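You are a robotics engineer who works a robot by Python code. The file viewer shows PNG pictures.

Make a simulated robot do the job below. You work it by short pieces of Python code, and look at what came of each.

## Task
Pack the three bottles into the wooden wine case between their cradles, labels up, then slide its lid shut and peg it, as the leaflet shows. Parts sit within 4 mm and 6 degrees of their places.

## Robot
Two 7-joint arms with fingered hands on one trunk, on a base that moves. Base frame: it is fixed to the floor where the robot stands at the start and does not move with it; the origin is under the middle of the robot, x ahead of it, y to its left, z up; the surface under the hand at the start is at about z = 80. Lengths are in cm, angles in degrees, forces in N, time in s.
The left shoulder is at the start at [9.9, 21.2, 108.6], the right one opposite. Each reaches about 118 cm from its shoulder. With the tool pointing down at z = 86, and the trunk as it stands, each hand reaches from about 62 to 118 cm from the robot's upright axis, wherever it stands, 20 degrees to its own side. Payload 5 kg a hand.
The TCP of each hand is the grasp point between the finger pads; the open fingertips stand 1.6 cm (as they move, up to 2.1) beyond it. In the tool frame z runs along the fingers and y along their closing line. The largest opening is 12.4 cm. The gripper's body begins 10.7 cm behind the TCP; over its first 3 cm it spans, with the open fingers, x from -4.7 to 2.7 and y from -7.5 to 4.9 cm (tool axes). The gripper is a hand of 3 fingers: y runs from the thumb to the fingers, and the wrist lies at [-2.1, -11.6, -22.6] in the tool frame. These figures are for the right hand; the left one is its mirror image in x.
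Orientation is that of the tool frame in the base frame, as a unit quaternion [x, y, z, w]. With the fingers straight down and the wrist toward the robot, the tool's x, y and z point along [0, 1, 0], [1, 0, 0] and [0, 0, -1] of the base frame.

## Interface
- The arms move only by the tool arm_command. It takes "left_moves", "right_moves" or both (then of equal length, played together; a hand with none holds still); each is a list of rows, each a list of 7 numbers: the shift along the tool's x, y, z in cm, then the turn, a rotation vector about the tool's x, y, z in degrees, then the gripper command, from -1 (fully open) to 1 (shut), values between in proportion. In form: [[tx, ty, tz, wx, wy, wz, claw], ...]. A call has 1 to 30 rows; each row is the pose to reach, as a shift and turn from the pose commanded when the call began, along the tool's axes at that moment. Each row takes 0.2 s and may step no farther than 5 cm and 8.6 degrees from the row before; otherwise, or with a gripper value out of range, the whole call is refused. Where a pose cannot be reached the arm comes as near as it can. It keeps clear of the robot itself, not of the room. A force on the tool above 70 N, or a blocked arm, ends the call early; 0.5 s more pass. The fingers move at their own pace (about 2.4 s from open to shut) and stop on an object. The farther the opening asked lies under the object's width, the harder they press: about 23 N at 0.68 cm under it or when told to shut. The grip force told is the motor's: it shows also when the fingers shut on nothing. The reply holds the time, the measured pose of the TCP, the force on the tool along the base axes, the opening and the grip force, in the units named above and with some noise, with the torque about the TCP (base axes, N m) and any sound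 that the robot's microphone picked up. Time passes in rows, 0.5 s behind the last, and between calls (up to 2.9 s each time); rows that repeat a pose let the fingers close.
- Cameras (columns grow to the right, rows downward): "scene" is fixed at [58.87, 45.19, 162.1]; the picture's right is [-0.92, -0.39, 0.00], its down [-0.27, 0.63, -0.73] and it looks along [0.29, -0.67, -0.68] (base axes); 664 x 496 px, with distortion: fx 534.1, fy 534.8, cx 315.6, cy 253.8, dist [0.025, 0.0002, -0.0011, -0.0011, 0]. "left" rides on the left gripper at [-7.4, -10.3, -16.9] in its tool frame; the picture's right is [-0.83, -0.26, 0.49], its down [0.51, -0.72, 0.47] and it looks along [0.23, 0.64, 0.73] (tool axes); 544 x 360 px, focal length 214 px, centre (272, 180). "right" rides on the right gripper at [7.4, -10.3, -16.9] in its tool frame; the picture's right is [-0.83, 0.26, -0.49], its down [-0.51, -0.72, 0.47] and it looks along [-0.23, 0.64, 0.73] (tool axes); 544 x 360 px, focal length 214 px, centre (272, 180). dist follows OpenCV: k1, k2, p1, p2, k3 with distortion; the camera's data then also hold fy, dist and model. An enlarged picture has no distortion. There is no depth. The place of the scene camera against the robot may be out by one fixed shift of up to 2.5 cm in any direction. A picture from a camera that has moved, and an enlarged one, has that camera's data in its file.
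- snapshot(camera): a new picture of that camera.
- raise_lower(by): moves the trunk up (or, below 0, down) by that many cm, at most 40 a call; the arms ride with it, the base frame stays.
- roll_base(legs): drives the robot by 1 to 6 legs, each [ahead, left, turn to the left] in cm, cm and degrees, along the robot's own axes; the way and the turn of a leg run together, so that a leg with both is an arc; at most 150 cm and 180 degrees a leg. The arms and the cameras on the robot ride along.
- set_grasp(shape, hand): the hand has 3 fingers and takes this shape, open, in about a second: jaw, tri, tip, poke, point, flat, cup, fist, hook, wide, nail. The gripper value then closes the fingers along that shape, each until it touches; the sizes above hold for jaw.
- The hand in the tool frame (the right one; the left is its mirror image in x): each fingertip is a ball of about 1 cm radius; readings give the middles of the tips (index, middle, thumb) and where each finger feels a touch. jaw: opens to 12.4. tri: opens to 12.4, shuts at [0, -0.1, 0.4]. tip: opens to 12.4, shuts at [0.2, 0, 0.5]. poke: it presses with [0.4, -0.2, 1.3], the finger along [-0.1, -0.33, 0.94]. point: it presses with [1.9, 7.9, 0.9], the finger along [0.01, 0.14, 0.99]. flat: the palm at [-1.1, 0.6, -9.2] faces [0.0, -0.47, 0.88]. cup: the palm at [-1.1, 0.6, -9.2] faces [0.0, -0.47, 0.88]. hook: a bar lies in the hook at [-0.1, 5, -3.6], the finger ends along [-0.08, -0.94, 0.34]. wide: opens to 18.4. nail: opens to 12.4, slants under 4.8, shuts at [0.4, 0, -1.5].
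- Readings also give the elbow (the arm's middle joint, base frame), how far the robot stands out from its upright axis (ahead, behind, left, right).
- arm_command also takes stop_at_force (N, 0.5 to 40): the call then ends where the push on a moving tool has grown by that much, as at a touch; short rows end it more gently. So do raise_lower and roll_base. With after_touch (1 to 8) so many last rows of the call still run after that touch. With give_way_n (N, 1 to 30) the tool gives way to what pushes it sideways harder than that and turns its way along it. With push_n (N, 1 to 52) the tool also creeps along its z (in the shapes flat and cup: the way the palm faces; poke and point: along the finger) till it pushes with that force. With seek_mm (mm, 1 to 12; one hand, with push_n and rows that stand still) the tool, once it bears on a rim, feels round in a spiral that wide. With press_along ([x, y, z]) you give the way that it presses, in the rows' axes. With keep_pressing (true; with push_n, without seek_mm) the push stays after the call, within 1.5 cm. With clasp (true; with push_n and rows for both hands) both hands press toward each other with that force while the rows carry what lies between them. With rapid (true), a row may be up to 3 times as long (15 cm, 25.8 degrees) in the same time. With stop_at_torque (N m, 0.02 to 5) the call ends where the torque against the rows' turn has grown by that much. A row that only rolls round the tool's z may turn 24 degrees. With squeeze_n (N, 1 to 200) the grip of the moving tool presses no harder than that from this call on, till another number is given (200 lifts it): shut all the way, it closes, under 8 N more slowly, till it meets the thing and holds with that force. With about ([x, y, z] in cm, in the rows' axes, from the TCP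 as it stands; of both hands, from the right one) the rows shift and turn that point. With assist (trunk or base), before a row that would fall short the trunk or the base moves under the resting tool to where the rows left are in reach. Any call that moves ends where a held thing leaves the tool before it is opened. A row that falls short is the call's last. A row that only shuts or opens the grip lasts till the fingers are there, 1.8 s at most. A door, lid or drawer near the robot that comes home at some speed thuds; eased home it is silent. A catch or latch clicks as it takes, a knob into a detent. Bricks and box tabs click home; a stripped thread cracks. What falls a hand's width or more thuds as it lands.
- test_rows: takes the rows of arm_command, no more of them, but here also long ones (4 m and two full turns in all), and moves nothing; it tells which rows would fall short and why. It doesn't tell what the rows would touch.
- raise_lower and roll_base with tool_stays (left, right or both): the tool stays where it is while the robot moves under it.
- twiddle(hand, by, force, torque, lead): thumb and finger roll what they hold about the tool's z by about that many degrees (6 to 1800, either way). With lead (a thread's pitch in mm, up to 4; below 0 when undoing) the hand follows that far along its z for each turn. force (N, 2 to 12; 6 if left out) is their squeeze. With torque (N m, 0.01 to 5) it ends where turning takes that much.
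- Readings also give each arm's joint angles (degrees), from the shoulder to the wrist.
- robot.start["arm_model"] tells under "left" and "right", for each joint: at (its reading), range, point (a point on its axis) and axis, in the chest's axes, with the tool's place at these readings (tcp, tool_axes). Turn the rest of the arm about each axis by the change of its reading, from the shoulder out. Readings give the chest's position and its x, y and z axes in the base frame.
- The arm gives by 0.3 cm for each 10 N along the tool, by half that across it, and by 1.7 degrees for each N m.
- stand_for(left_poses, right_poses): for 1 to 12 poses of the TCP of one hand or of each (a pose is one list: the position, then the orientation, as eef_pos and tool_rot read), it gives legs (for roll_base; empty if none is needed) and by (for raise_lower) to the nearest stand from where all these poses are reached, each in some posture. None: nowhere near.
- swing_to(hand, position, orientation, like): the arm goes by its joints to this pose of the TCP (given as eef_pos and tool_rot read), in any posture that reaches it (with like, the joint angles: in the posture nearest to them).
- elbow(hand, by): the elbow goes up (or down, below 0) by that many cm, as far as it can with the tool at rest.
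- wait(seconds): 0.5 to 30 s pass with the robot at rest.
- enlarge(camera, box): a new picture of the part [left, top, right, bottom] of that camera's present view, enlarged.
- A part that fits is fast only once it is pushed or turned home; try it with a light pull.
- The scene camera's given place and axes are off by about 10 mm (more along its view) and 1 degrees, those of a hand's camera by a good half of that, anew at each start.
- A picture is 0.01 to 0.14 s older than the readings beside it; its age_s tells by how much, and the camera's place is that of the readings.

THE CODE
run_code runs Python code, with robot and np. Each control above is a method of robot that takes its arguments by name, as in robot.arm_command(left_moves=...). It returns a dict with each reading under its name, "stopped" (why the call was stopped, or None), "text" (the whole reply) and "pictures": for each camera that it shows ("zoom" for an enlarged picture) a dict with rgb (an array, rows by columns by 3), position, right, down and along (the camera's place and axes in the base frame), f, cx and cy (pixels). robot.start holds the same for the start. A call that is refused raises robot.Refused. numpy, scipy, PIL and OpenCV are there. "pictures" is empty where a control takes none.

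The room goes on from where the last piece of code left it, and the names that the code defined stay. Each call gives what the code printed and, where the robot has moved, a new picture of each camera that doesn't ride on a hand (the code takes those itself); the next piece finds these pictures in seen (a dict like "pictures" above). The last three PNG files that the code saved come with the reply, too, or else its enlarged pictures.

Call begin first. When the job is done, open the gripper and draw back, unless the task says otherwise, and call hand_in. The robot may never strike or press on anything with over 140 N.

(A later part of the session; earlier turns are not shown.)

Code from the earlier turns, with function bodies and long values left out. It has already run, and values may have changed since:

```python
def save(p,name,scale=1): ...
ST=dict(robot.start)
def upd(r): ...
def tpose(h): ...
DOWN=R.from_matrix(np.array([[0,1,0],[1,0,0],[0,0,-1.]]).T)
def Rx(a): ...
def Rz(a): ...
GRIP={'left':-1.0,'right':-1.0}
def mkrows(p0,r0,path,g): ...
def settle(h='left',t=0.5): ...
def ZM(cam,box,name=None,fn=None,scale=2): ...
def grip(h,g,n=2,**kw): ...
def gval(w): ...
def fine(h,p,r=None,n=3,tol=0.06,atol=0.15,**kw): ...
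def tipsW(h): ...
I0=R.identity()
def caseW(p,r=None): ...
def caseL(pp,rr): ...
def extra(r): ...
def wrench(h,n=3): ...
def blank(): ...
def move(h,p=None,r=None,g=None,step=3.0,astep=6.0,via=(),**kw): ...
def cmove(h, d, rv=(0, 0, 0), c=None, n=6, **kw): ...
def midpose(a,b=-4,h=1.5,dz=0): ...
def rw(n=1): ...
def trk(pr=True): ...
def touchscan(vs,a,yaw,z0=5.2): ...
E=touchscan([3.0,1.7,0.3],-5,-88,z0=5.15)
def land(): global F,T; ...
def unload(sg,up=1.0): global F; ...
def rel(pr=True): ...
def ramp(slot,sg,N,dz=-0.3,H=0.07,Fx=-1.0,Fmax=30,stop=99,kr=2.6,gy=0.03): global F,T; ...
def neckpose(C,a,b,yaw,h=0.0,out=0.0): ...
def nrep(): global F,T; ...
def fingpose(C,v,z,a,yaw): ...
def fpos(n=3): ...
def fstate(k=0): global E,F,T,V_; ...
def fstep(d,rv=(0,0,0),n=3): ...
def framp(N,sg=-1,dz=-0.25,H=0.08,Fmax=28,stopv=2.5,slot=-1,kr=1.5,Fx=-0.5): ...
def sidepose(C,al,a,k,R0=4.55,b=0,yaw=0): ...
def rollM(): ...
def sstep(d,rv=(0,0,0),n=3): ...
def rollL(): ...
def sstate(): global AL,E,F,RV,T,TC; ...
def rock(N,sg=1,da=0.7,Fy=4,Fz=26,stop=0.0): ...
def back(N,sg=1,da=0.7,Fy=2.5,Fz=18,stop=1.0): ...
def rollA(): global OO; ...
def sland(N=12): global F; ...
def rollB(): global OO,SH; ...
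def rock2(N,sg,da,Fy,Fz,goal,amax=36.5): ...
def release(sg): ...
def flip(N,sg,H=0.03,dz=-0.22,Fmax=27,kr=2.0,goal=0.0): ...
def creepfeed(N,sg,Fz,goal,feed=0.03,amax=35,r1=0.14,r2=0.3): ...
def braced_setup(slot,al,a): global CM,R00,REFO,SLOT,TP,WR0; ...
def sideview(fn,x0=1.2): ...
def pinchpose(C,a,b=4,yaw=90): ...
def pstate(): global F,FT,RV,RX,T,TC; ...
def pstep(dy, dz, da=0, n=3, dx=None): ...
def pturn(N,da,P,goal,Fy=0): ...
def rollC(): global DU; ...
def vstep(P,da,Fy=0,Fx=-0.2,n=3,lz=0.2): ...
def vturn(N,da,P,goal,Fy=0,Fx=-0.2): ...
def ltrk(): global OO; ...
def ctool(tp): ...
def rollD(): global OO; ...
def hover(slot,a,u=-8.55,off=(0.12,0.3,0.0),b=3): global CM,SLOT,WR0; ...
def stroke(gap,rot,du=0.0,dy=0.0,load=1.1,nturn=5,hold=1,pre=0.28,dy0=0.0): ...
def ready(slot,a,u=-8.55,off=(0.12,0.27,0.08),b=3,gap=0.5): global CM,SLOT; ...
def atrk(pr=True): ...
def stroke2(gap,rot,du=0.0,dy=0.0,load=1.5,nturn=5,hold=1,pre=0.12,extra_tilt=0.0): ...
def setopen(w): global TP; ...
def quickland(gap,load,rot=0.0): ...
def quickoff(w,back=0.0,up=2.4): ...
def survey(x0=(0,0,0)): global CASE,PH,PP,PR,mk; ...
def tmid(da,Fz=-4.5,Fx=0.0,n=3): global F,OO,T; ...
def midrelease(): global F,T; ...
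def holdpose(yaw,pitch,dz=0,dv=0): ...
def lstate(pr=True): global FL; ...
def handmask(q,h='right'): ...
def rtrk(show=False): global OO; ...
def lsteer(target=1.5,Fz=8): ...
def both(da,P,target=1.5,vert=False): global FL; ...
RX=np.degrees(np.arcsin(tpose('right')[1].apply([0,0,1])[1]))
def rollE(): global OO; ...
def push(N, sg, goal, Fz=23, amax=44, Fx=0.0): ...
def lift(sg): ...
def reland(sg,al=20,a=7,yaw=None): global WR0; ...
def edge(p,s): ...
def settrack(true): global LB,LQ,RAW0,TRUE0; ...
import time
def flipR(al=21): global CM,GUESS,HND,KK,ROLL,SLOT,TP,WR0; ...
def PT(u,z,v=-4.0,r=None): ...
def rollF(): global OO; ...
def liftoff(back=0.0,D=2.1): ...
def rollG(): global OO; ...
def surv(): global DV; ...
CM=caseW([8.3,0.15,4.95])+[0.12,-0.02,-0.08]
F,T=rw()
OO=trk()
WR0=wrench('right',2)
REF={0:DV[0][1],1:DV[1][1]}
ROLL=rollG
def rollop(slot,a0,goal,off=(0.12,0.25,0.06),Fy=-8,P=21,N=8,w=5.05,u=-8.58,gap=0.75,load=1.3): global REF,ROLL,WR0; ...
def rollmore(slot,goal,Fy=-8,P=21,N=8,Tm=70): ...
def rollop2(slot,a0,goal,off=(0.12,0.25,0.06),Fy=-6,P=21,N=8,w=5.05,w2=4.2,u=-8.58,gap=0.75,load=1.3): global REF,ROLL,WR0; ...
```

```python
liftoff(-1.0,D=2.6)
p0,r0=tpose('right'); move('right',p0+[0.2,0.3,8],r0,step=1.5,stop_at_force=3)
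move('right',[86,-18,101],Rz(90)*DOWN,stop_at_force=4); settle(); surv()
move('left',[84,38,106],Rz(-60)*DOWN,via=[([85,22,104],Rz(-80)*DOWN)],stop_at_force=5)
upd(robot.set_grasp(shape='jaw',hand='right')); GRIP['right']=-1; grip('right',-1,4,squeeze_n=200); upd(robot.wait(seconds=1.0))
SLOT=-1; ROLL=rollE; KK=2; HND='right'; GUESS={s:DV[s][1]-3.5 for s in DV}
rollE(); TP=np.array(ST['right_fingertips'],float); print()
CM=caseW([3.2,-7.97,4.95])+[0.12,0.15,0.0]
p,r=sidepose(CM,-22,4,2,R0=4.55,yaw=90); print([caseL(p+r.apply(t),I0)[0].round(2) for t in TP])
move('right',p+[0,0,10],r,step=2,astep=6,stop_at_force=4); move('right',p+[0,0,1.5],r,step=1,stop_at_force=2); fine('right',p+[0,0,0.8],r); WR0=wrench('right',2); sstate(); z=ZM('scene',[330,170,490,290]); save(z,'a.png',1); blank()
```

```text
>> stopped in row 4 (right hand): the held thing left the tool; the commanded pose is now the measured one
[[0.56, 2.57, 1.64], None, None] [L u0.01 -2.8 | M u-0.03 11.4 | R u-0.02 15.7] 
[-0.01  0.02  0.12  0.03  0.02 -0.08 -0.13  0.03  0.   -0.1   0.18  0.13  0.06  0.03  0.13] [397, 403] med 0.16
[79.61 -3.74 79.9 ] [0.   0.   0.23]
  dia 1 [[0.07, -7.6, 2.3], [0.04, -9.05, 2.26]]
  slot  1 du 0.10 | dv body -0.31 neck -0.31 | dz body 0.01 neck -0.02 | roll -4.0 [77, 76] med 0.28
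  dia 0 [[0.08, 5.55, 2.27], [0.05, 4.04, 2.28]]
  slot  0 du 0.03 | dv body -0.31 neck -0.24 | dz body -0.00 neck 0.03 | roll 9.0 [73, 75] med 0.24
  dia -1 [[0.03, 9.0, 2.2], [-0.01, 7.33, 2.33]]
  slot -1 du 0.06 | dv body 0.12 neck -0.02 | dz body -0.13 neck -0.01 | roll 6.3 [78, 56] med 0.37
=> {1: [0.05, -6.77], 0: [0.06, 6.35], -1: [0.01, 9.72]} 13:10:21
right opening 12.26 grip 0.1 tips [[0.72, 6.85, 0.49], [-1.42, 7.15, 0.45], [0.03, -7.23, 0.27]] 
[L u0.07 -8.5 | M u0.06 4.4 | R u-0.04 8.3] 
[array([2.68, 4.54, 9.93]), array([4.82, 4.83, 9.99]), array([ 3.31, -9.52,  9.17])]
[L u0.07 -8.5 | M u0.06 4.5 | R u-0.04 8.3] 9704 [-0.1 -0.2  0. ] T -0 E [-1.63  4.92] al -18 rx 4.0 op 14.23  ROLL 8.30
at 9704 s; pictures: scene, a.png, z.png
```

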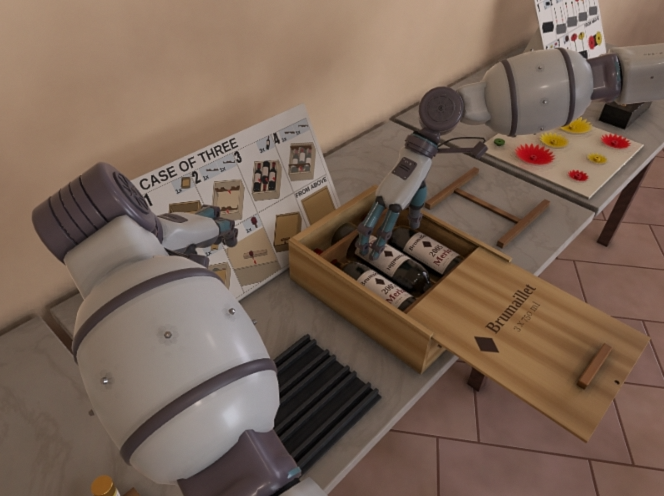

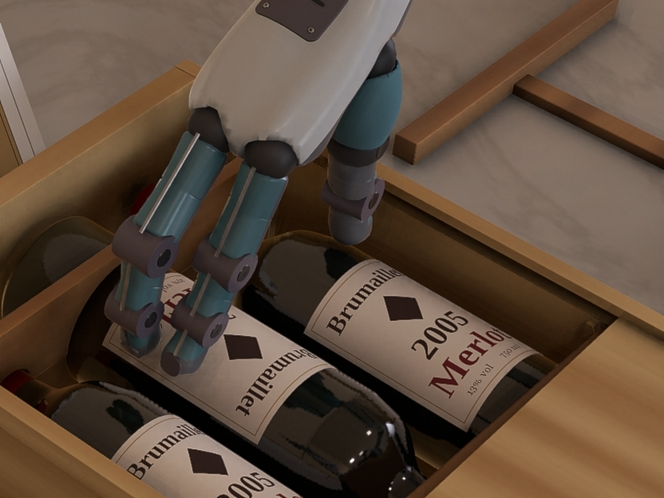

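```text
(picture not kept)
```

```python
CM=CM+[-0.6,0,0]; cmove('right',[-0.6,-0.25,-0.1],n=2); sstate()
d=np.array([0,-1.95,4.1-0.62])-E; d[0]=0
sstep(d,(1.0,0,0),n=3)
for i in range(8):
    if not RV>2.5 or abs(AL)>39: break
    dz=np.clip((F[2]-15)*0.055,-.3,.05)
    sstep([np.clip(F[0]*0.04,-.1,.1),-0.08 if F[2]>11 else np.clip(F[1]*0.05,-.1,.1),dz],(-dz*1.7,0,0),n=2)
blank()
```

```text
[L u0.07 -8.5 | M u-0.05 4.5 | R u-0.04 8.3] 9706 [ 0.  -0.2  0. ] T 2 E [-2.03  4.94] al -22 rx 4.0 op 14.23  ROLL 8.29
[L u0.07 -8.8 | R u-0.03 6.5] 9707 [-0.3 -0.6  5.5] T -7 E [-1.89  3.8 ] al -26 rx 4.4 op 14.32  c(al -29 r 3.45 d[0.2 0.8]) ROLL 6.52
[L u0.07 -8.7 | R u-0.04 6.8] 9709 [ 0.4 -1.8  8.5] T -10 E [-2.01  3.86] al -27 rx 4.5 op 14.32  c(al -29 r 3.52 d[0.2 0.8]) ROLL 6.81
[L u0.07 -8.7 | R u-0.04 7.7] 9712 [ 0.8 -3.6 11.5] T -9 E [-2.05  3.86] al -28 rx 4.5 op 14.09  c(al -31 r 3.56 d[0.1 0.8]) ROLL 7.74
[L u0.07 -8.6 | R u-0.04 6.7] 9715 [-0.1 -3.6 13.2] T -11 E [-2.23  3.8 ] al -30 rx 4.9 op 14.21  c(al -32 r 3.55 d[0.3 0.8]) ROLL 6.66
[L u0.07 -8.6 | R u-0.04 6.1] 9717 [-0.  -4.1 13.9] T -12 E [-2.13  3.58] al -31 rx 4.7 op 14.10  c(al -32 r 3.48 d[0.2 0.6]) ROLL 6.15
[L u0.07 -8.6 | R u-0.04 4.9] 9720 [ 0.3 -4.2 14.7] T -15 E [-2.22  3.75] al -31 rx 4.9 op 14.10  c(al -33 r 3.53 d[0.2 0.8]) ROLL 4.90
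[L u0.07 -8.6 | R u-0.04 4.8] 9722 [ 0.2 -3.9 14. ] T -17 E [-2.2   3.77] al -30 rx 4.9 op 14.10  c(al -34 r 3.47 d[0.2 0.9]) ROLL 4.78
[L u0.07 -8.7 | R u-0.04 4.6] 9725 [ 0.6 -3.  15.7] T -25 E [-2.42  3.72] al -33 rx 4.8 op 14.14  c(al -36 r 3.60 d[0.2 0.8]) ROLL 4.64
[L u0.07 -8.7 | R u-0.05 4.4] 9727 [ 1.4 -1.3 15.8] T -32 E [-2.42  3.6 ] al -34 rx 5.0 op 14.04  c(al -37 r 3.50 d[0.2 0.8]) ROLL 4.38
at 9728 s; pictures: scene, z.png
```

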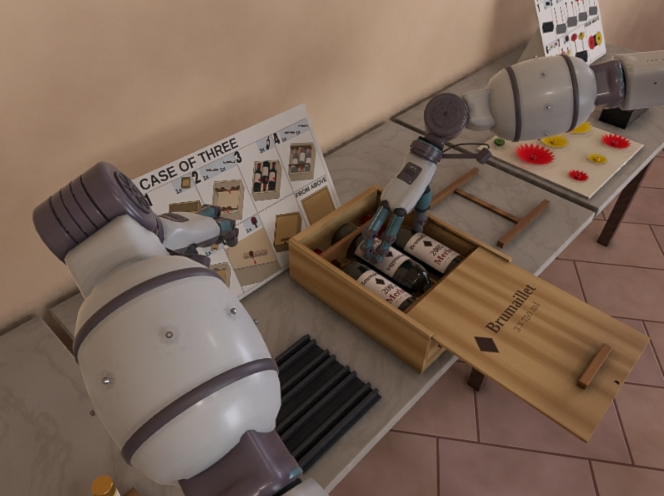

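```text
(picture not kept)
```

```python
for i in range(6):
    if not RV>2.5 or abs(AL)>41: break
    dz=np.clip((F[2]-17)*0.055,-.1,.05)
    sstep([np.clip(F[0]*0.04,-.1,.1),-0.05,dz],(-dz*1.7,0,0),n=2)
blank()
```

```text
[L u0.07 -8.7 | R u-0.05 4.4] 9732 [ 1.3 -2.4 14.7] T -23 E [-2.47  3.59] al -34 rx 5.1 op 14.10  c(al -37 r 3.68 d[0.2 0.7]) ROLL 4.36
[L u0.07 -8.7 | R u-0.04 4.3] 9734 [ 0.3 -2.8 15.9] T -26 E [-2.43  3.53] al -35 rx 5.1 op 13.95  c(al -37 r 3.51 d[0.2 0.8]) ROLL 4.34
[L u0.07 -8.7 | R u-0.04 4.1] 9737 [ 0.7 -1.  15.8] T -34 E [-2.5   3.62] al -35 rx 5.1 op 14.00  c(al -38 r 3.58 d[0.2 0.8]) ROLL 4.15
[L u0.07 -8.7 | R u-0.04 4.0] 9739 [ 0.3 -1.2 17.3] T -35 E [-2.42  3.62] al -34 rx 5.0 op 13.91  c(al -37 r 3.54 d[0.2 0.8]) ROLL 4.03
[L u0.07 -8.7 | R u-0.03 4.0] 9742 [-0.5 -2.1 16.9] T -31 E [-2.34  3.6 ] al -33 rx 5.1 op 13.90  c(al -35 r 3.49 d[0.3 0.8]) ROLL 4.00
[L u0.07 -8.7 | R u-0.03 3.7] 9744 [-1.4 -1.1 16.5] T -31 E [-2.47  3.7 ] al -34 rx 5.2 op 13.92  c(al -35 r 3.58 d[0.4 0.8]) ROLL 3.67
at 9745 s; pictures: scene, z.png
```

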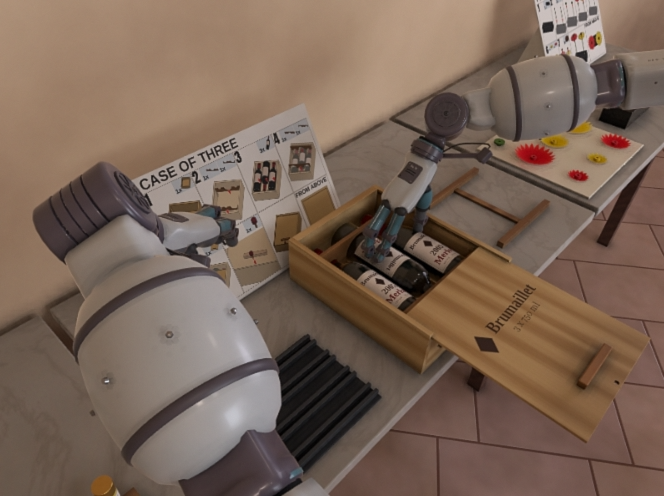

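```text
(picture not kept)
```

```python
sstate(); blank()
```

```text
[L u0.07 -8.7 | R u-0.03 3.7] 9748 [-1.4 -1.8 15.5] T -34 E [-2.47  3.61] al -34 rx 5.2 op 13.87  c(al -37 r 3.55 d[0.2 0.8]) ROLL 3.72
at 9749 s; pictures: scene, z.png
```

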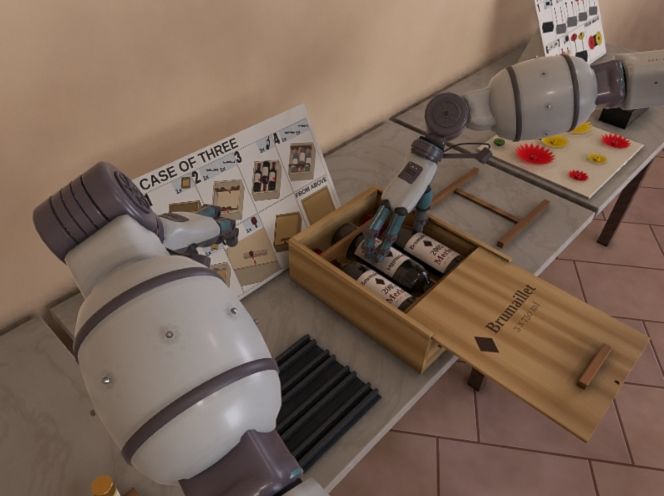

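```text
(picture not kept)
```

```python
for i in range(7):
    if not RV>2.0 or abs(AL)>41 or abs(T)>62: break
    dz=np.clip((F[2]-19)*0.055,-.1,.05)
    sstep([np.clip(F[0]*0.04,-.1,.1),-0.08,dz],(-dz*1.7,0,0),n=2)
blank()
```

```text
[L u0.07 -8.8 | R u-0.01 0.6] 9752 [-1.7 -1.5 17.4] T -35 E [-2.56  3.49] al -36 rx 5.1 op 13.87  c(al -40 r 3.53 d[0.2 0.8]) ROLL 0.65
at 9753 s; pictures: scene, z.png
```

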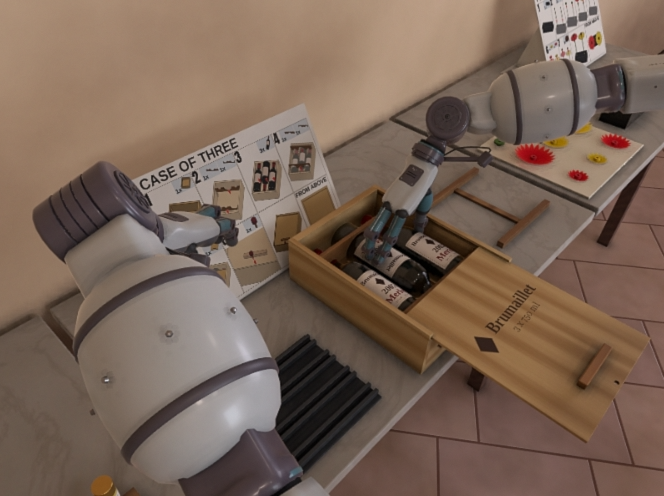

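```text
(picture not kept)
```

```python
for i in range(3):
    if not RV>-1.2 or abs(AL)>41 or abs(T)>55: break
    sstep([np.clip(F[0]*0.03,-.05,.05),-0.05,-0.03],(0,0,0),n=2)
d=F[2]*0.06; cmove('right',[0,F[1]*0.05+0.1,d+1.5],(-d*1.7,0,0),c=tipsW('right')[2],n=3); upd(robot.wait(seconds=1.0)); ROLL(); print(ST['right_touch']); blank()
```

```text
[L u0.06 -8.8 | R u0.01 -9.1] 9757 [-0.2 -6.1  7.6] T -4 E [-2.94  2.71] al -47 rx 6.2 op 14.10  c(al -49 r 3.52 d[0.3 0.4]) ROLL -9.05
[L u0.06 -8.9 | R u0.01 -9.3] None
at 9761 s; pictures: scene, z.png
```

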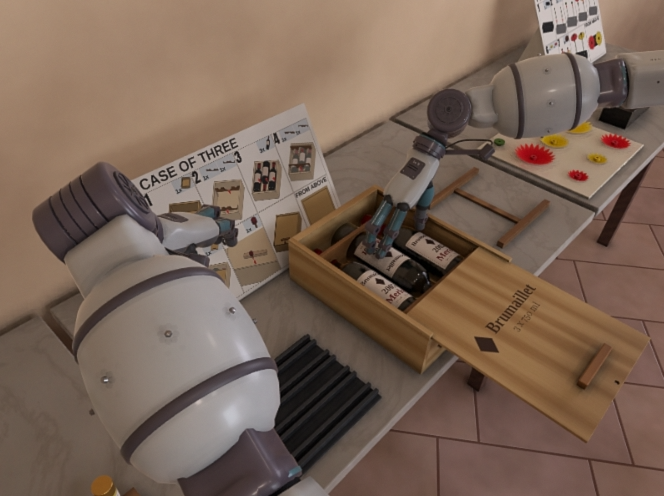

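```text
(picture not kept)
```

```python
p0,r0=tpose('right'); move('right',p0+[0,0.3,9],r0,step=2,stop_at_force=4)
move('right',[86,-18,101],Rz(90)*DOWN,stop_at_force=4)
upd(robot.set_grasp(shape='tip',hand='right')); GRIP['right']=-1; grip('right',-1,3); setopen(5.1)
move('left',[86,10,101],Rz(-90)*DOWN,via=[([85,22,104],Rz(-80)*DOWN)],stop_at_force=5); settle()
surv(); settrack(DV); ROLL=rollG
move('right',[74,-6,99],Rz(90)*DOWN,step=2,stop_at_force=4)
setopen(5.0); ready(1,25.5,u=-8.55,off=(0.12,0.27,0.08),gap=0.85); print((tipsW('right')-CM).round(2)[[0,2]]); atrk(); print()
stroke(0.85,-10.0,du=0.1,dy=0.2,load=1.5,nturn=6); upd(robot.wait(seconds=1.5)); atrk(); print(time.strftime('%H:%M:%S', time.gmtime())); blank()
```

```text
right opening 11.13 grip 0.0 tips [[-0.03, 7.11, 0.3], [-1.29, -0.35, -5.62], [0.04, -7.18, 0.12]] 
right opening 6.02 grip 0.1 tips [[-0.05, 3.99, 0.56], [-1.3, -0.4, -5.67], [0.03, -4.08, 0.4]] 
right opening 4.85 grip 0.1 tips [[0.0, 3.52, 0.47], [-1.3, -0.4, -5.67], [0.01, -3.71, 0.32]] 
[ 0.02 -0.12  0.01 -0.01  0.05  0.01 -0.12  0.01  0.03 -0.09  0.05  0.05 -0.   -0.   -0.  ] [380, 407] med 0.14
[79.63 -3.86 79.9 ] [0.   0.   0.24]
  dia 1 [[0.06, -8.52, 2.28], [0.03, -10.25, 2.26]]
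  slot  1 du 0.09 | dv body -0.16 neck -0.17 | dz body -0.04 neck -0.03 | roll -6.7 [80, 78] med 0.29
  dia 0 [[0.08, 7.9, 2.27], [0.06, 6.07, 2.27]]
  slot  0 du 0.04 | dv body -0.27 neck -0.22 | dz body -0.02 neck 0.01 | roll 10.9 [64, 74] med 0.17
  dia -1 [[0.05, -8.03, 2.15], [0.03, -10.29, 2.34]]
  slot -1 du 0.08 | dv body 0.15 neck 0.14 | dz body -0.11 neck 0.00 | roll -12.0 [67, 56] med 0.24
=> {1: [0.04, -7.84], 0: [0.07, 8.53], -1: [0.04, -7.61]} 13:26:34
{1: (np.float64(0.13761058888578503), np.float64(-6.317476943589402)), 0: (np.float64(0.16517808219181696), np.float64(9.491079760730102)), -1: (np.float64(0.12108936484487387), np.float64(-6.438939271122443))}
right opening 5.88 grip 0.1 tips [[-0.11, 3.99, 0.5], [-1.3, -0.4, -5.67], [0.04, -4.09, 0.31]] 
right opening 5.01 grip 0.1 tips [[0.0, 3.48, 0.47], [-1.37, -0.42, -5.57], [-0.05, -3.66, 0.32]] 
[[ 0.21  2.04  4.92]
 [ 0.27 -4.47  1.99]]
[L u0.04 -7.6 | M u0.07 9.0 | R u0.04 -7.5] 
None None 4.94
[L u0.04 -1.2 | M u0.05 9.9 | R u0.02 -6.8] 
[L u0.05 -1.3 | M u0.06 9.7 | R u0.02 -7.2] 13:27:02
at 9820 s; pictures: scene, z.png
```

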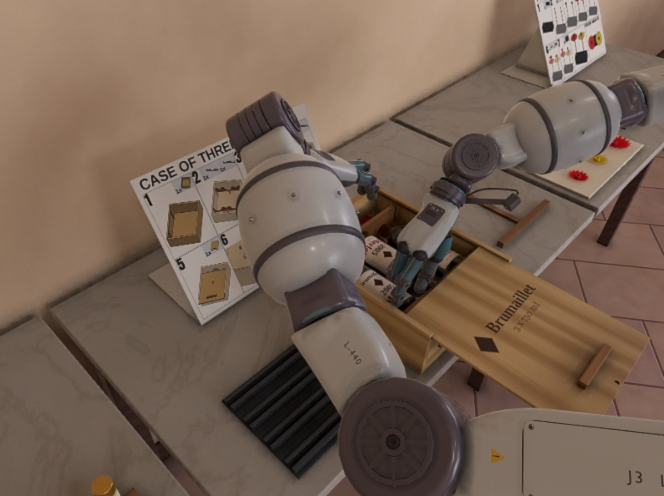

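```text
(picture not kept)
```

```python
setopen(5.0); ready(1,25.5,u=-8.55,off=(0.12,0.27,0.08),gap=0.85); atrk(); print()
stroke(0.85,-2.8,du=0.0,dy=0.12,load=1.45,nturn=4); upd(robot.wait(seconds=1.5)); atrk(); print()
p0,r0=tpose('right'); move('right',p0+[0.2,-0.3,7],r0,step=1.2,stop_at_force=3)
move('right',[86,-18,101],Rz(90)*DOWN,stop_at_force=4); settle(); surv()
move('left',[84,38,106],Rz(-60)*DOWN,via=[([85,22,104],Rz(-80)*DOWN)],stop_at_force=5)
grip('right',gval(7.9),5,squeeze_n=200); upd(robot.wait(seconds=1.0)); OO=trk(); M_0=OO[0][1]-DV[0][1]; print('scene zero',M_0)
CM=caseW([8.3,0.15,4.95])+[0.12,0.03,-0.08]
move('right',*midpose(-5,-9,1.2,dz=9),step=1.5,astep=6,stop_at_force=3); WR0=wrench('right',2)
move('right',*midpose(-5,-9,3.5),step=0.8,stop_at_force=2); fine('right',*midpose(-5,-9,3.0)); WR0=wrench('right',3)
p,r=midpose(-5,-9,1.3); res=move('right',p,r,step=0.3,stop_at_force=2); F,T=rw(); trk(); print(p); blank()
```

```text
right opening 5.78 grip 0.1 tips [[0.03, 3.93, 0.5], [-1.31, -0.41, -5.7], [0.0, -4.02, 0.38]] 
right opening 5.02 grip 0.1 tips [[0.08, 3.36, 0.46], [-1.29, -0.46, -5.59], [0.03, -3.62, 0.38]] 
[L u0.05 -1.5 | M u0.05 9.4 | R u0.03 -7.5] 
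None None 5.05
[L u0.05 3.9 | M u0.05 10.3 | R u0.02 -6.8] 
[L u0.06 3.8 | M u0.05 10.1 | R u0.02 -7.2] 
[-0.06  0.04  0.06  0.05  0.08 -0.05 -0.    0.01 -0.01 -0.05  0.11 -0.02 -0.01 -0.04  0.03] [398, 400] med 0.15
[79.57 -3.81 79.9 ] [0.  0.  0.3]
  dia 1 [[0.08, 3.08, 2.3], [0.05, 1.9, 2.33]]
  slot  1 du 0.13 | dv body 0.03 neck -0.19 | dz body -0.09 neck 0.04 | roll 3.8 [56, 74] med 0.23
  dia 0 [[0.09, 9.26, 2.26], [0.06, 7.29, 2.27]]
  slot  0 du 0.05 | dv body -0.26 neck -0.20 | dz body -0.03 neck -0.01 | roll 12.0 [65, 74] med 0.20
  dia -1 [[0.06, -7.9, 2.15], [0.02, -10.08, 2.34]]
  slot -1 du 0.06 | dv body 0.34 neck 0.01 | dz body 0.01 neck -0.04 | roll -12.7 [67, 64] med 0.29
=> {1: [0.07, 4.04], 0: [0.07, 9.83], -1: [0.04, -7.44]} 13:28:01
right opening 7.49 grip 0.1 tips [[-0.02, 4.98, 0.46], [-1.26, -0.39, -5.69], [0.0, -4.95, 0.33]] 
  L 2.1 u0.44 |M 7.9 u0.40 |R -9.5 u0.31
scene zero -1.9431153525456493
  >> stopped in row 8 (right hand): the force on the tool changed by as much as was asked; the commanded pose now lies on the row's line, as far along as the tool got
STOPPED: stopped in row 8 (right hand): the force on the tool changed by as much as was asked; the commanded pose now lies on the row's line, as far along as the tool got
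   F [-1.   0.1  0.3] T about axis 1.7 p [88.02 -3.49 86.77] rx -4.9 open 7.64 0.1 [None, [-2.28, 4.07, -2.83], None]
  L 2.6 u0.44 |M 8.3 u0.40 |R -9.4 u0.30
[87.91 -3.36 86.55]
at 9885 s; pictures: scene, z.png
```

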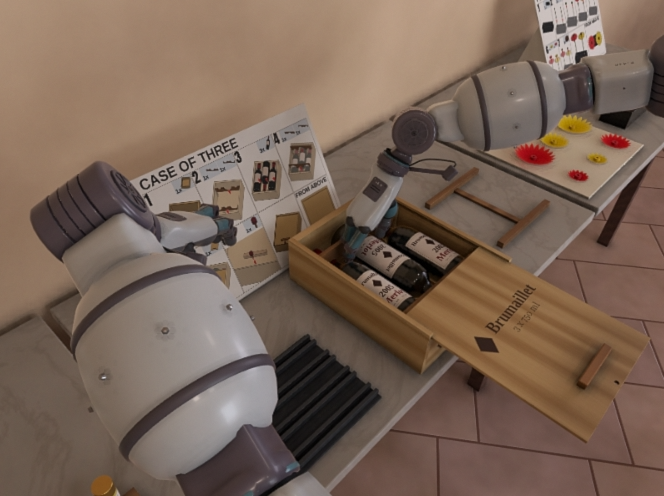

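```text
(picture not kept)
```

```python
cmove('right',[-0.35,0.05,-0.1],n=2); F,T=rw(); CM=CM+[-0.3,0,0]
grip('right',1,5,squeeze_n=30); F,T=rw()
cmove('right',np.clip(F*[0.04,0.05,0.03],-.2,.2)+[0,0,0.22],n=3); F,T=rw(); OO=trk(); G=M_0+1.3
for i in range(12):
    tmid(-min(1.6,max(0.5,OO[0][1]-G)),Fx=0.0)
    if abs(T)>45 or ST['right_touch'][1] is not None or (0 in OO and OO[0][1]<G+0.4): break
blank()
```

```text
F [-0.1  0.1 -0.3] T about axis -6.9 p [87.6  -3.47 86.57] rx -4.9 open 7.64 0.0 None
right opening 5.98 grip 23.1 tips [[0.08, 4.07, 0.48], [-1.32, -0.43, -7.02], [0.05, -4.15, 0.26]] 
   F [-0.6  0.3  1.9] T about axis -8.8 p [87.58 -3.42 86.6 ] rx -5.1 open 5.98 23.1 [[0.01, 3.4, 0.5], None, [-0.02, -3.49, 0.76]]
   F [ 0.  -0.6 -5. ] T about axis -5.8 p [87.6  -3.35 86.75] rx -5.1 open 5.93 22.8 [[-0.01, 3.24, 0.59], None, [0.1, -3.51, 0.62]]
  L 4.2 u0.43 |M 6.3 u0.40 |R -9.4 u0.30
9893 [-1.1 -0.9 -3.4] T -8 rx -3.6  L 4.6 u0.44 |M 3.8 u0.42 |R -9.4 u0.30
9895 [ 0.7  1.5 -2.6] T -15 rx -2.2  L 4.5 u0.43 |M 2.0 u0.41 |R -9.4 u0.30
9896 [-0.7 -0.1 -4.3] T -12 rx -0.6  L 4.6 u0.44 |M 0.1 u0.41 |R -9.4 u0.30
9898 [-0.9 -0.8 -5.4] T -5 rx 0.1  L 4.8 u0.44 |M -0.8 u0.45 |R -9.4 u0.30
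at 9898 s; pictures: scene, z.png
```

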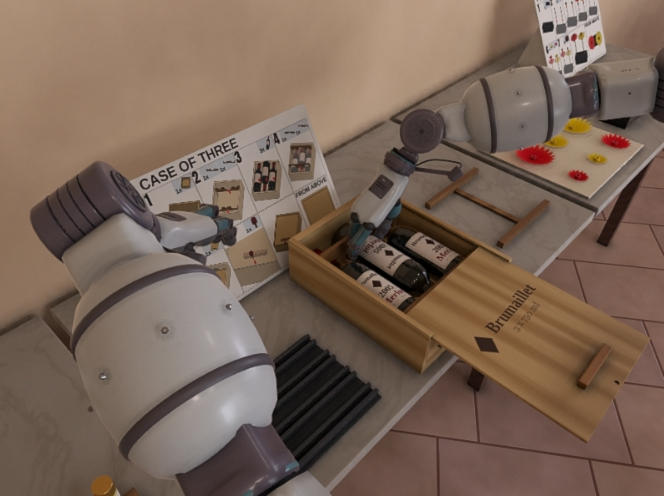

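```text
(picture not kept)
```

```python
G=M_0-1.9
for i in range(5):
    tmid(-min(1.3,max(0.5,OO[0][1]-G)),Fx=0.0)
    if abs(T)>45 or ST['right_touch'][1] is not None or (0 in OO and OO[0][1]<G+0.4): break
G=M_0+0.2
for i in range(4):
    tmid(min(1.0,max(0.3,G-OO[0][1])),Fx=0.0,Fz=0.3)
    if OO[0][1]>G-0.5 and abs(F[2])<1.5: break
grip('right',gval(7.6),3,squeeze_n=200); trk(); print(ST['right_touch'],M_0); blank()
```

```text
9899 [ 0.5  0.7 -2.9] T -5 rx 1.4  L 5.0 u0.43 |M -2.8 u0.43 |R -9.4 u0.30
9901 [ 0.6  0.5 -4.7] T -3 rx 2.5  L 5.2 u0.43 |M -4.4 u0.43 |R -9.4 u0.30
9902 [-0.6  0.5 -2.3] T 0 rx 1.8  L 5.4 u0.44 |M -3.8 u0.45 |R -9.4 u0.30
9904 [ 0.6  0.1 -0.1] T 1 rx 1.0  L 5.4 u0.43 |M -2.2 u0.43 |R -9.4 u0.30
right opening 7.53 grip 0.0 tips [[0.01, 4.77, 0.5], [-1.22, -0.37, -5.68], [0.0, -5.0, 0.31]] 
  L 5.4 u0.44 |M -0.2 u0.43 |R -9.5 u0.31
None -1.9431153525456493
at 9906 s; pictures: scene, z.png
```

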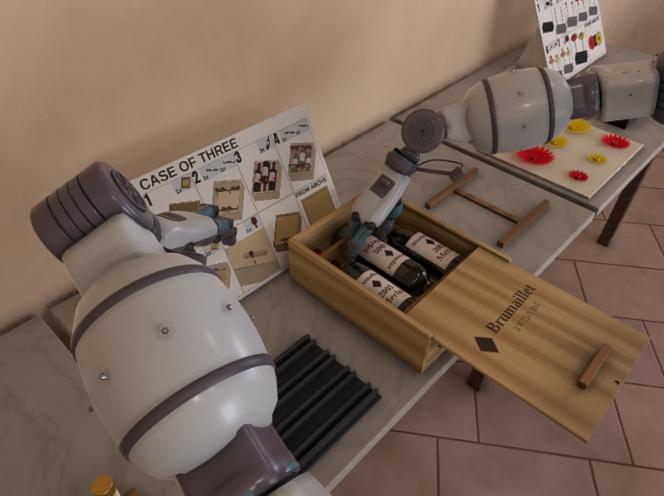

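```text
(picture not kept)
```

```python
p0,r0=tpose('right'); move('right',p0+[-0.3,0.0,2.5],r0,step=0.8,stop_at_force=1.5); move('right',p0+[-1,0,10],r0,step=1.5,stop_at_force=2); OO=trk()
def flip(slot,off,al=21,P=21):
    global SLOT,ROLL,KK,HND,TP,CM,WR0
    sg=slot; SLOT=slot; ROLL=rollE; KK=2; HND='right'; rollE(); print(); TP=np.array(ST['right_fingertips'],float)
    CM=caseW([1.8,7.97*slot,4.95])+off
    p,r=sidepose(CM,-sg*al,-sg*7,2,R0=4.55,yaw=90*sg); print([caseL(p+r.apply(t),I0)[0].round(1) for t in TP])
    move('right',p+[0,0,10],r,step=2,astep=6,stop_at_force=4); move('right',p+[0,0,1.4],r,step=1,stop_at_force=2); fine('right',p+[0,0,0.7],r); WR0=wrench('right',2); sstate()
    d=np.array([0,-sg*1.68,4.22-0.62])-E; d[0]=0; sstep(d,(sg*1.1,0,0),n=3)
    for i in range(14):
        if not sg*RV>0 and RV==RV: break
        a0=AL; dz=np.clip((F[2]-P)*0.055,-.3,.05); dy=np.clip(F[1]*0.055,-.2,.2) if F[2]<P-3 else -sg*0.07
        sstep([np.clip(F[0]*0.04,-.1,.1),dy,dz],(-sg*dz*1.7,0,0),n=2)
        if abs(AL)>abs(a0)+5.5 or abs(AL)>40: break
    d=F[2]*0.06; cmove('right',[0,F[1]*0.06-sg*0.3,d+1.4],(-sg*d*1.7,0,0),c=tipsW('right')[2],n=3); upd(robot.wait(seconds=1.0)); ROLL(); print()
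    p0,r0=tpose('right'); move('right',p0+[0,sg*0.3,11],r0,step=2,stop_at_force=4); rollE(); print()
upd(robot.set_grasp(shape='jaw',hand='right')); GRIP['right']=-1; grip('right',-1,4,squeeze_n=200); upd(robot.wait(seconds=0.5))
GUESS={s:OO[s][1] for s in OO}
flip(1,[0.12,0.2,0.02]); blank()
```

```text
L 5.5 u0.44 |M -0.1 u0.43 |R -9.5 u0.31
right opening 11.74 grip 0.0 tips [[0.8, 6.92, 0.59], [-1.56, 7.18, 0.47], [0.01, -7.33, 0.13]] 
[L u0.15 7.5 | M u0.14 1.8 | R u0.02 -7.5] 
[array([ 1.2, 20.6,  7. ]), array([ 3.6, 20.9,  7.1]), array([1.9, 6.5, 9.2])]
[L u0.15 7.5 | M u0.14 1.9 | R u0.02 -7.5] 9931 [ 0.  -0.1 -0.3] T -3 E [-1.59  5.05] al -17 rx -7.0 op 14.38  ROLL 7.47
[L u0.16 -5.5 | M u0.15 1.2 | R u0.02 -8.6] 9934 [-0.   0.9  7.1] T 28 E [-1.75  3.71] al -25 rx -6.6 op 14.35  c(al -23 r 3.54 d[0.4 0.4]) ROLL -5.47
[L u0.16 -6.8 | M u0.15 1.2 | R u0.03 -8.7] 
[L u0.16 -6.8 | M u0.15 1.2 | R u0.02 -8.7]
at 9941 s; pictures: scene, z.png
```

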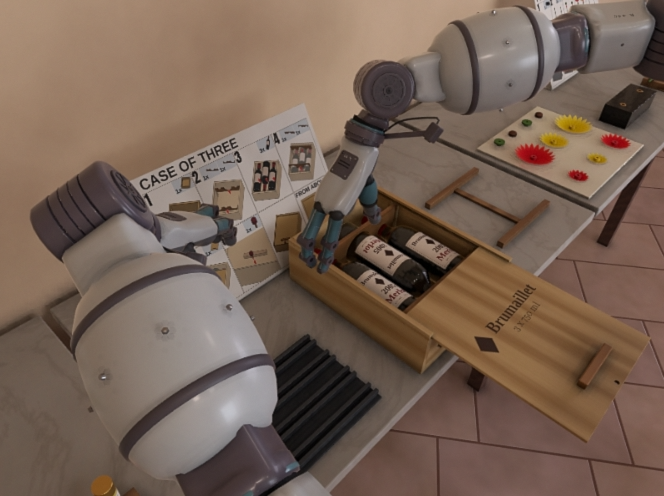

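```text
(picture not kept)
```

```python
move('right',[81,-14,105],Rz(-90)*DOWN,via=[([80,-8,104],Rz(90)*DOWN),([80,-16,104],Rz(45)*DOWN),([80,-16,104],Rz(0)*DOWN),([80,-16,104],Rz(-45)*DOWN)],astep=8,stop_at_force=5)
flip(-1,[0.2,0.02,0.17],al=20); blank()
```

```text
[L u0.16 -6.8 | M u0.15 1.2 | R u0.02 -8.7] 
[array([  2.8, -20.5,   7.4]), array([  0.5, -20.7,   7.5]), array([ 2. , -6.4,  9.4])]
[L u0.16 -6.8 | M u0.15 1.2 | R u0.02 -8.7] 9969 [ 0.2  0.2 -0.3] T 4 E [1.53 4.82] al 18 rx 7.1 op 14.35  ROLL -8.74
[L u0.16 -7.1 | M u0.16 1.5 | R u0.03 -8.3] 9971 [-0.4 -0.7  5.8] T 3 E [1.88 4.19] al 24 rx 6.7 op 14.40  c(al 28 r 3.77 d[0.2 0.8]) ROLL -8.26
[L u0.16 -7.3 | M u0.15 1.9 | R u0.03 -8.5] 9974 [-0.2  1.   8.3] T 13 E [1.63 4.15] al 21 rx 6.8 op 14.20  c(al 27 r 3.71 d[0.  0.8]) ROLL -8.54
[L u0.16 -7.8 | M u0.15 2.0 | R u0.03 -3.7] 9976 [-0.1  0.7  8.7] T 9 E [1.66 3.79] al 24 rx 6.2 op 14.19  c(al 25 r 3.53 d[0.2 0.6]) ROLL -3.65
[L u0.16 -7.8 | M u0.15 2.0 | R u0.03 -3.1] 9979 [ 0.5  0.8 12.6] T 18 E [1.62 3.95] al 22 rx 6.0 op 14.20  c(al 25 r 3.73 d[0.1 0.6]) ROLL -3.09
[L u0.16 -7.8 | M u0.15 2.1 | R u0.03 -2.9] 9982 [ 0.5 -0.2 15.3] T 22 E [1.67 3.92] al 23 rx 6.0 op 14.20  c(al 24 r 3.64 d[0.2 0.6]) ROLL -2.90
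[L u0.16 -7.8 | M u0.15 2.1 | R u0.03 -2.7] 9984 [-0.2 -0.8 20.3] T 35 E [1.66 3.77] al 24 rx 6.0 op 14.20  c(al 25 r 3.59 d[0.2 0.5]) ROLL -2.69
[L u0.16 -7.8 | M u0.15 2.2 | R u0.04 -2.5] 9987 [-0.6 -0.7 20.1] T 39 E [1.74 3.74] al 25 rx 5.9 op 14.15  c(al 25 r 3.67 d[0.2 0.4]) ROLL -2.52
[L u0.16 -7.8 | M u0.16 2.2 | R u0.04 -2.5] 9989 [-0.6 -0.2 19.8] T 36 E [1.73 3.74] al 25 rx 5.9 op 14.15  c(al 25 r 3.72 d[0.2 0.4]) ROLL -2.52
[L u0.16 -8.0 | M u0.15 2.4 | R u0.00 10.8] 9992 [ 1.3  0.4 18.7] T 35 E [1.92 3.62] al 28 rx 5.7 op 14.12  c(al 30 r 3.59 d[0.2 0.5]) ROLL 10.79
[L u0.16 -7.9 | M u0.16 2.2 | R u0.01 10.5] 
[L u0.16 -7.9 | M u0.15 2.2 | R u0.01 10.5] 
at 10001 s; pictures: scene, z.png
```

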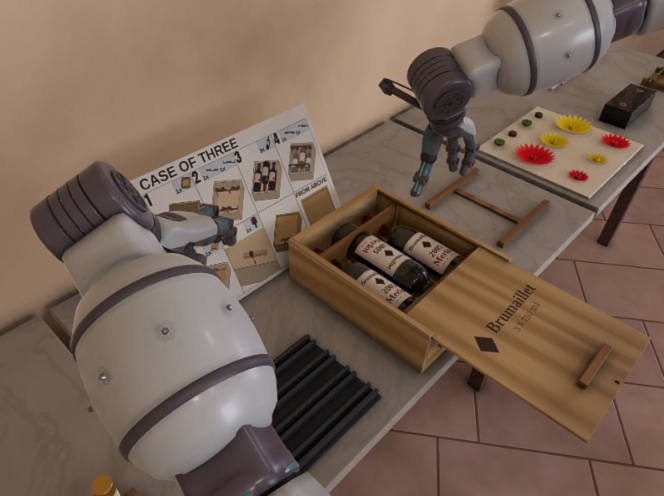

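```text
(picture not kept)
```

```python
move('right',[86,-18,101],Rz(90)*DOWN,via=[([80,-16,104],Rz(-45)*DOWN),([80,-16,104],Rz(0)*DOWN),([80,-16,104],Rz(45)*DOWN)],astep=8,stop_at_force=5)
upd(robot.set_grasp(shape='tip',hand='right')); GRIP['right']=-1; grip('right',-1,3); setopen(5.1)
move('left',[86,10,101],Rz(-90)*DOWN,via=[([85,22,104],Rz(-80)*DOWN)],stop_at_force=5); settle()
surv(); settrack(DV); ROLL=rollG
move('right',[74,-14,99],Rz(90)*DOWN,step=2,stop_at_force=4); setopen(5.0)
ready(-1,-26,u=-8.55,off=(0.12,0.15,0.08),gap=0.8); print((tipsW('right')-CM).round(2)[[0,2]]); atrk(); print()
stroke(0.8,10.0,du=0.6,dy=-0.2,load=1.4,nturn=5); upd(robot.wait(seconds=1.5)); atrk(); blank()
```

```text
right opening 11.64 grip 0.0 tips [[0.08, 7.13, 0.32], [-1.34, -0.42, -5.66], [-0.02, -7.2, 0.17]] 
right opening 6.06 grip 0.1 tips [[0.03, 3.99, 0.56], [-1.31, -0.41, -5.62], [0.02, -4.17, 0.36]] 
right opening 5.11 grip 0.0 tips [[-0.02, 3.49, 0.49], [-1.32, -0.39, -5.69], [0.01, -3.72, 0.31]] 
[ 0.08  0.04 -0.15 -0.03 -0.02 -0.09 -0.06 -0.02  0.05 -0.08  0.11  0.09  0.02 -0.06  0.06] [388, 398] med 0.15
[79.65 -3.77 79.9 ] [0.   0.   0.14]
  dia 1 [[0.1, -8.23, 2.3], [0.06, -9.72, 2.27]]
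  slot  1 du 0.13 | dv body -0.23 neck -0.23 | dz body -0.01 neck -0.03 | roll -5.5 [80, 78] med 0.25
  dia 0 [[0.11, 2.59, 2.27], [0.07, 1.23, 2.28]]
  slot  0 du 0.06 | dv body -0.35 neck -0.24 | dz body 0.02 neck 0.04 | roll 6.5 [64, 76] med 0.30
  dia -1 [[0.03, 10.37, 2.19], [-0.01, 8.46, 2.32]]
  slot -1 du 0.05 | dv body 0.16 neck -0.03 | dz body -0.13 neck -0.04 | roll 7.3 [77, 53] med 0.43
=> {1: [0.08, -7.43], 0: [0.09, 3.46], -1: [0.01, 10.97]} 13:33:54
{1: (np.float64(0.22652300482814347), np.float64(-4.468892842085809)), 0: (np.float64(0.22589260312948234), np.float64(6.291014887463747)), -1: (np.float64(0.15547866205302263), np.float64(13.720987485953462))}
right opening 5.83 grip 0.1 tips [[0.03, 3.97, 0.49], [-1.32, -0.39, -5.69], [0.0, -4.04, 0.2]] 
right opening 4.85 grip 0.1 tips [[-0.03, 3.54, 0.57], [-1.27, -0.47, -5.71], [0.01, -3.6, 0.4]] 
[[ 0.35  4.46  1.75]
 [ 0.34 -1.87  5.05]]
[L u0.07 -7.7 | M u0.09 3.5 | R u0.01 10.9] 
None None 5.02
[L u0.08 -8.6 | M u0.10 3.6 | R u0.05 9.8] 
[L u0.08 -8.7 | M u0.10 3.4 | R u0.05 9.6]
at 10053 s; pictures: scene, z.png
```

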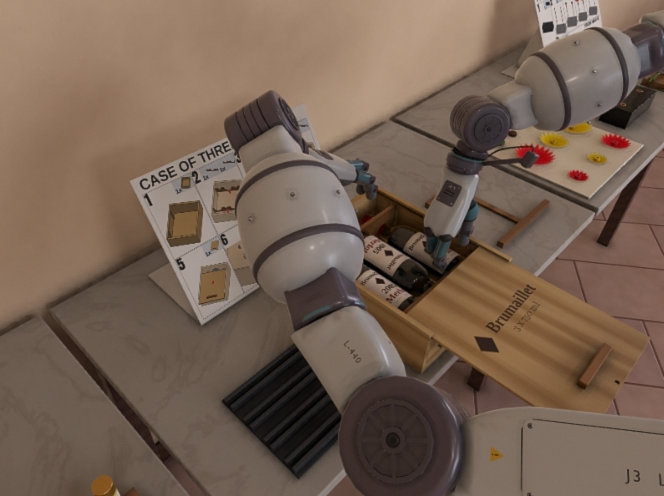

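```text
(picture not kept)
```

```python
setopen(5.0)
ready(-1,-26,u=-8.3,off=(0.12,0.15,0.03),gap=0.8); print((tipsW('right')-CM).round(2)[[0,2]]); atrk(); print()
stroke(0.8,10.0,du=-0.5,dy=-0.22,load=1.4,nturn=5); upd(robot.wait(seconds=1.5)); atrk(); blank()
```

```text
right opening 5.82 grip 0.0 tips [[-0.02, 3.92, 0.5], [-1.31, -0.49, -5.67], [-0.04, -4.13, 0.29]] 
right opening 4.85 grip 0.1 tips [[0.01, 3.46, 0.48], [-1.19, -0.36, -5.63], [0.03, -3.52, 0.3]] 
[[ 0.18  4.52  1.64]
 [ 0.16 -1.68  4.85]]
[L u0.08 -8.7 | M u0.10 3.5 | R u0.05 9.6] 
None None 4.66
[L u0.08 -8.5 | M u0.11 4.1 | R u0.04 10.1] 
[L u0.08 -8.7 | M u0.12 3.9 | R u0.05 9.8]
at 10066 s; pictures: scene, z.png
```

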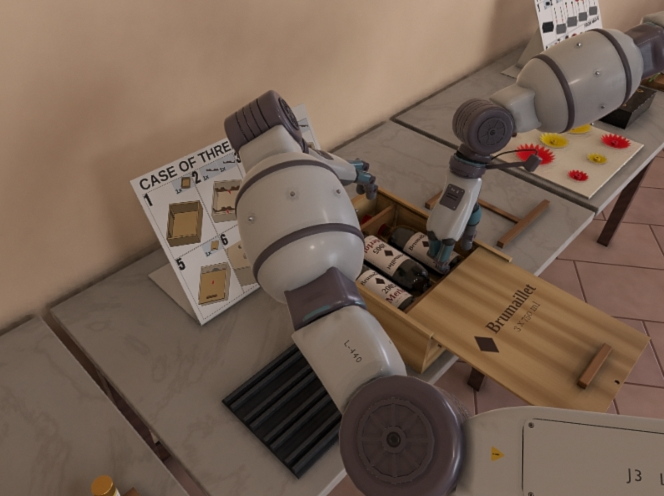

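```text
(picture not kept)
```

```python
setopen(5.0)
ready(-1,-24.5,u=-8.62,off=(0.12,0.15,0.05),gap=0.8); print((tipsW('right')-CM).round(2)[[0,2]]); atrk(); print()
stroke(0.8,9.0,du=0.95,dy=-0.2,load=1.45,nturn=5); upd(robot.wait(seconds=1.5)); atrk(); blank()
```

```text
right opening 5.71 grip 0.1 tips [[-0.04, 3.94, 0.49], [-1.32, -0.39, -5.69], [0.02, -4.1, 0.43]] 
right opening 4.88 grip 0.1 tips [[0.06, 3.48, 0.43], [-1.32, -0.39, -5.69], [-0.02, -3.55, 0.41]] 
[[ 0.12  4.32  2.05]
 [ 0.18 -2.06  4.98]]
[L u0.07 -9.1 | M u0.11 3.4 | R u0.03 9.3] 
None None 4.76
[L u0.08 -8.8 | M u0.12 4.3 | R u0.09 9.2] 
[L u0.08 -9.0 | M u0.13 4.1 | R u0.10 8.9]
at 10079 s; pictures: scene, z.png
```

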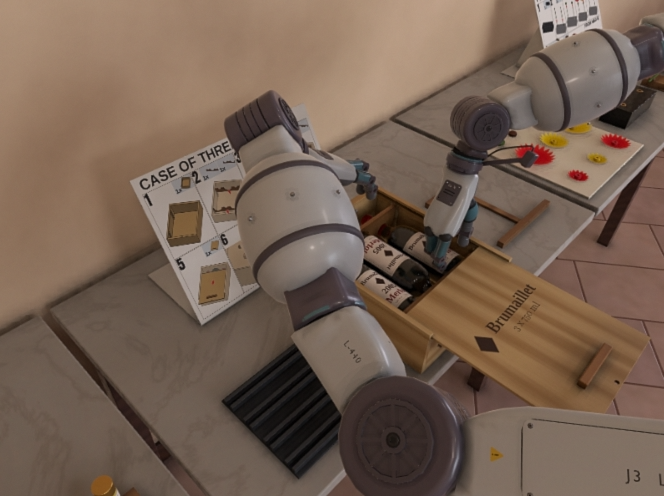

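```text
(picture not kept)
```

```python
ROLL=rollG; setopen(5.05)
ready(-1,-25,u=-8.58,off=(0.12,0.2,0.06),gap=0.7); WR0=wrench('right',2); REF={}; rollG(); print(); REF={s:OO[s][1] for s in OO if s!=-1}
p0,r0=tpose('right'); c=CM+[0,0,0.7]
rows=mkrows(p0,r0,[(c+Rx(a).apply(p0-c)+[0,dy,dz],Rx(a)*r0) for a,dy,dz in ((0.25,0,-0.7),(1.1,-0.03,-1.4),(2.3,-0.06,-1.95),(2.3,-0.06,-1.95))],GRIP['right'])
r=upd(robot.arm_command(right_moves=rows)); extra(r); pstate()
for i in range(6):
    if not RV>2.8 or abs(T)>72 or RX>-17.5: break
    pstep(-0.08 if RV>4 else -0.04,np.clip((FT[2]-19)*0.045,-.15,.12),1.2 if RV>4 else 0.7,n=2,dx=0.18 if RV>4.5 else 0)
blank()
```

```text
right opening 5.89 grip 0.2 tips [[0.02, 4.06, 0.46], [-1.23, -0.41, -5.74], [-0.03, -4.1, 0.37]] 
right opening 4.72 grip 0.2 tips [[0.01, 3.4, 0.44], [-1.33, -0.43, -5.71], [0.04, -3.54, 0.33]] 
[sh 0.0|L -9.3 M 3.8 R 8.5] 
[sh -2.8|L -9.5 M 4.0 R 4.2] 10089 Ft [-0.  -6.5 16.1] T -33 rx -23.4 op 7.05 g5  i(79 r3.57 -0.4,0.4) t(-34 r3.72 0.5,0.7) ROLL 4.23
[sh -1.7|L -9.5 M 4.0 R 4.4] 10091 Ft [ 0.9 -3.2 17.4] T -27 rx -22.2 op 7.21 g5  i(79 r3.39 -0.7,0.6) t(-35 r3.68 0.6,0.6) ROLL 4.42
[sh -1.8|L -9.6 M 4.0 R 4.2] 10092 Ft [-0.1 -1.7 17.1] T -47 rx -21.1 op 7.14 g5  i(77 r3.33 -0.5,0.6) t(-36 r3.93 0.6,0.5) ROLL 4.24
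[sh -1.7|L -9.6 M 4.0 R 4.1] 10094 Ft [-0.5 -2.6 18.5] T -45 rx -19.9 op 7.06 g5  i(75 r3.41 -0.6,0.6) t(-36 r3.79 0.5,0.6) ROLL 4.14
[sh -1.8|L -9.6 M 4.1 R 3.9] 10095 Ft [ 0.4 -2.7 20.5] T -54 rx -18.6 op 7.00 g5  i(72 r3.47 -0.6,0.6) t(-35 r3.88 0.5,0.5) ROLL 3.91
[sh 0.2|L -9.5 M 4.0 R 3.9] 10096 Ft [ 0.1 -0.8 20.7] T -56 rx -18.3 op 6.98 g5  i(71 r3.49 -0.6,0.5) t(-35 r3.90 0.5,0.6) ROLL 3.91
[sh -0.2|L -9.7 M 4.1 R 1.6] 10098 Ft [ 0.5 -1.5 19.2] T -33 rx -16.8 op 6.88 g4  i(70 r3.45 -0.4,0.5) t(-39 r3.83 0.6,0.6) ROLL 1.63
at 10099 s; pictures: scene, z.png
```

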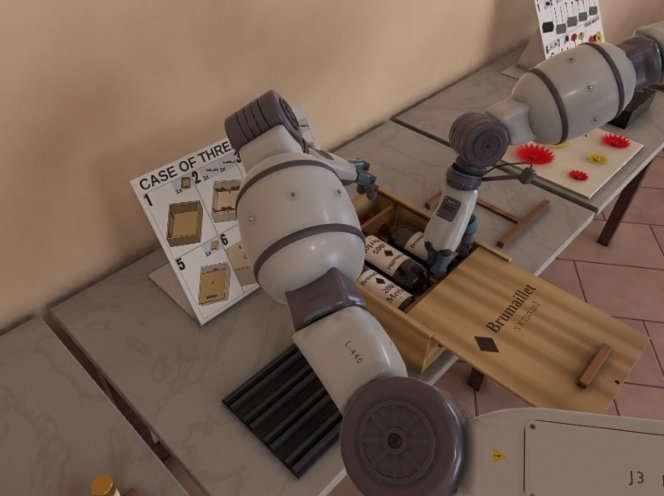

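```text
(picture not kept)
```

```python
liftoff(-0.3)
p0,r0=tpose('right'); move('right',p0+[0.2,0.3,7],r0,step=1.2,stop_at_force=3)
setopen(5.0); ready(1,25.5,u=-8.55,off=(0.12,0.25,0.08),gap=0.85); print((tipsW('right')-CM).round(2)[[0,2]]); atrk(); print()
stroke(0.85,-10.0,du=0.1,dy=0.2,load=1.5,nturn=6); upd(robot.wait(seconds=1.5)); atrk(); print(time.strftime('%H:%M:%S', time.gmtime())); blank()
```

```text
>> stopped in row 4 (right hand): the held thing left the tool; the commanded pose is now the measured one
None [L u0.08 -8.7 | M u0.10 5.8 | R u0.06 5.1] 
right opening 5.74 grip 0.1 tips [[0.0, 4.07, 0.53], [-1.13, -0.44, -5.65], [0.02, -4.03, 0.42]] 
right opening 5.01 grip 0.1 tips [[0.12, 3.52, 0.47], [-1.3, -0.43, -5.68], [0.0, -3.63, 0.38]] 
touching [None, None, [-0.1, -2.8, 0.98]]
[[ 0.11  1.96  4.77]
 [ 0.23 -4.54  1.78]]
[L u0.07 -8.4 | M u0.11 6.5 | R u0.06 5.6] 
None None 4.99
[L u0.14 0.4 | M u0.13 11.2 | R u0.06 8.7] 
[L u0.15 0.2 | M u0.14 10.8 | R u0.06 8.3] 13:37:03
at 10131 s; pictures: scene, z.png
```

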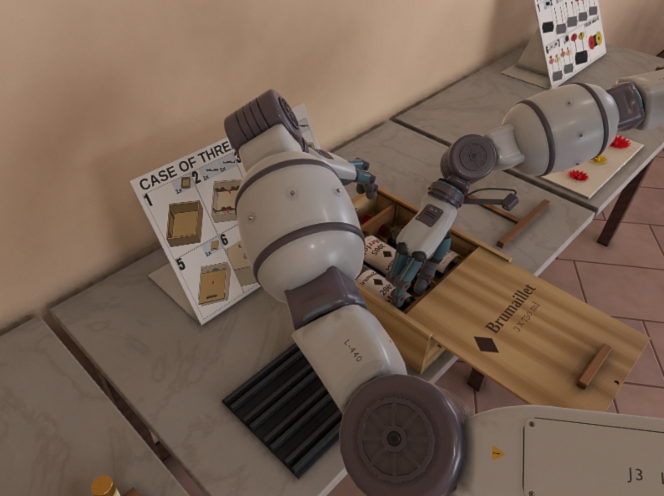

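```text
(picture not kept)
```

```python
p0,r0=tpose('right'); move('right',p0+[0.2,-0.3,7],r0,step=1.2,stop_at_force=3)
move('right',[86,-18,101],Rz(90)*DOWN,stop_at_force=4); settle(); surv(); blank()
```

```text
[ 0.06 -0.03  0.03 -0.04 -0.03 -0.12 -0.07 -0.04 -0.01 -0.04  0.07  0.02 -0.03 -0.05  0.11] [390, 392] med 0.14
[79.71 -3.8  79.9 ] [0.   0.   0.17]
  dia 1 [[0.14, -2.09, 2.32], [0.11, -3.35, 2.28]]
  slot  1 du 0.18 | dv body -0.07 neck -0.26 | dz body -0.08 neck 0.04 | roll 0.1 [56, 76] med 0.26
  dia 0 [[0.14, 8.32, 2.28], [0.11, 6.38, 2.26]]
  slot  0 du 0.10 | dv body -0.29 neck -0.20 | dz body -0.02 neck 0.02 | roll 11.3 [66, 74] med 0.19
  dia -1 [[0.05, 4.91, 2.17], [0.03, 3.53, 2.36]]
  slot -1 du 0.08 | dv body 0.25 neck 0.09 | dz body -0.10 neck -0.03 | roll 0.7 [75, 55] med 0.34
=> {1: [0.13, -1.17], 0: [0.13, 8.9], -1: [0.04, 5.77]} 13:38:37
at 10146 s; pictures: scene, z.png
```

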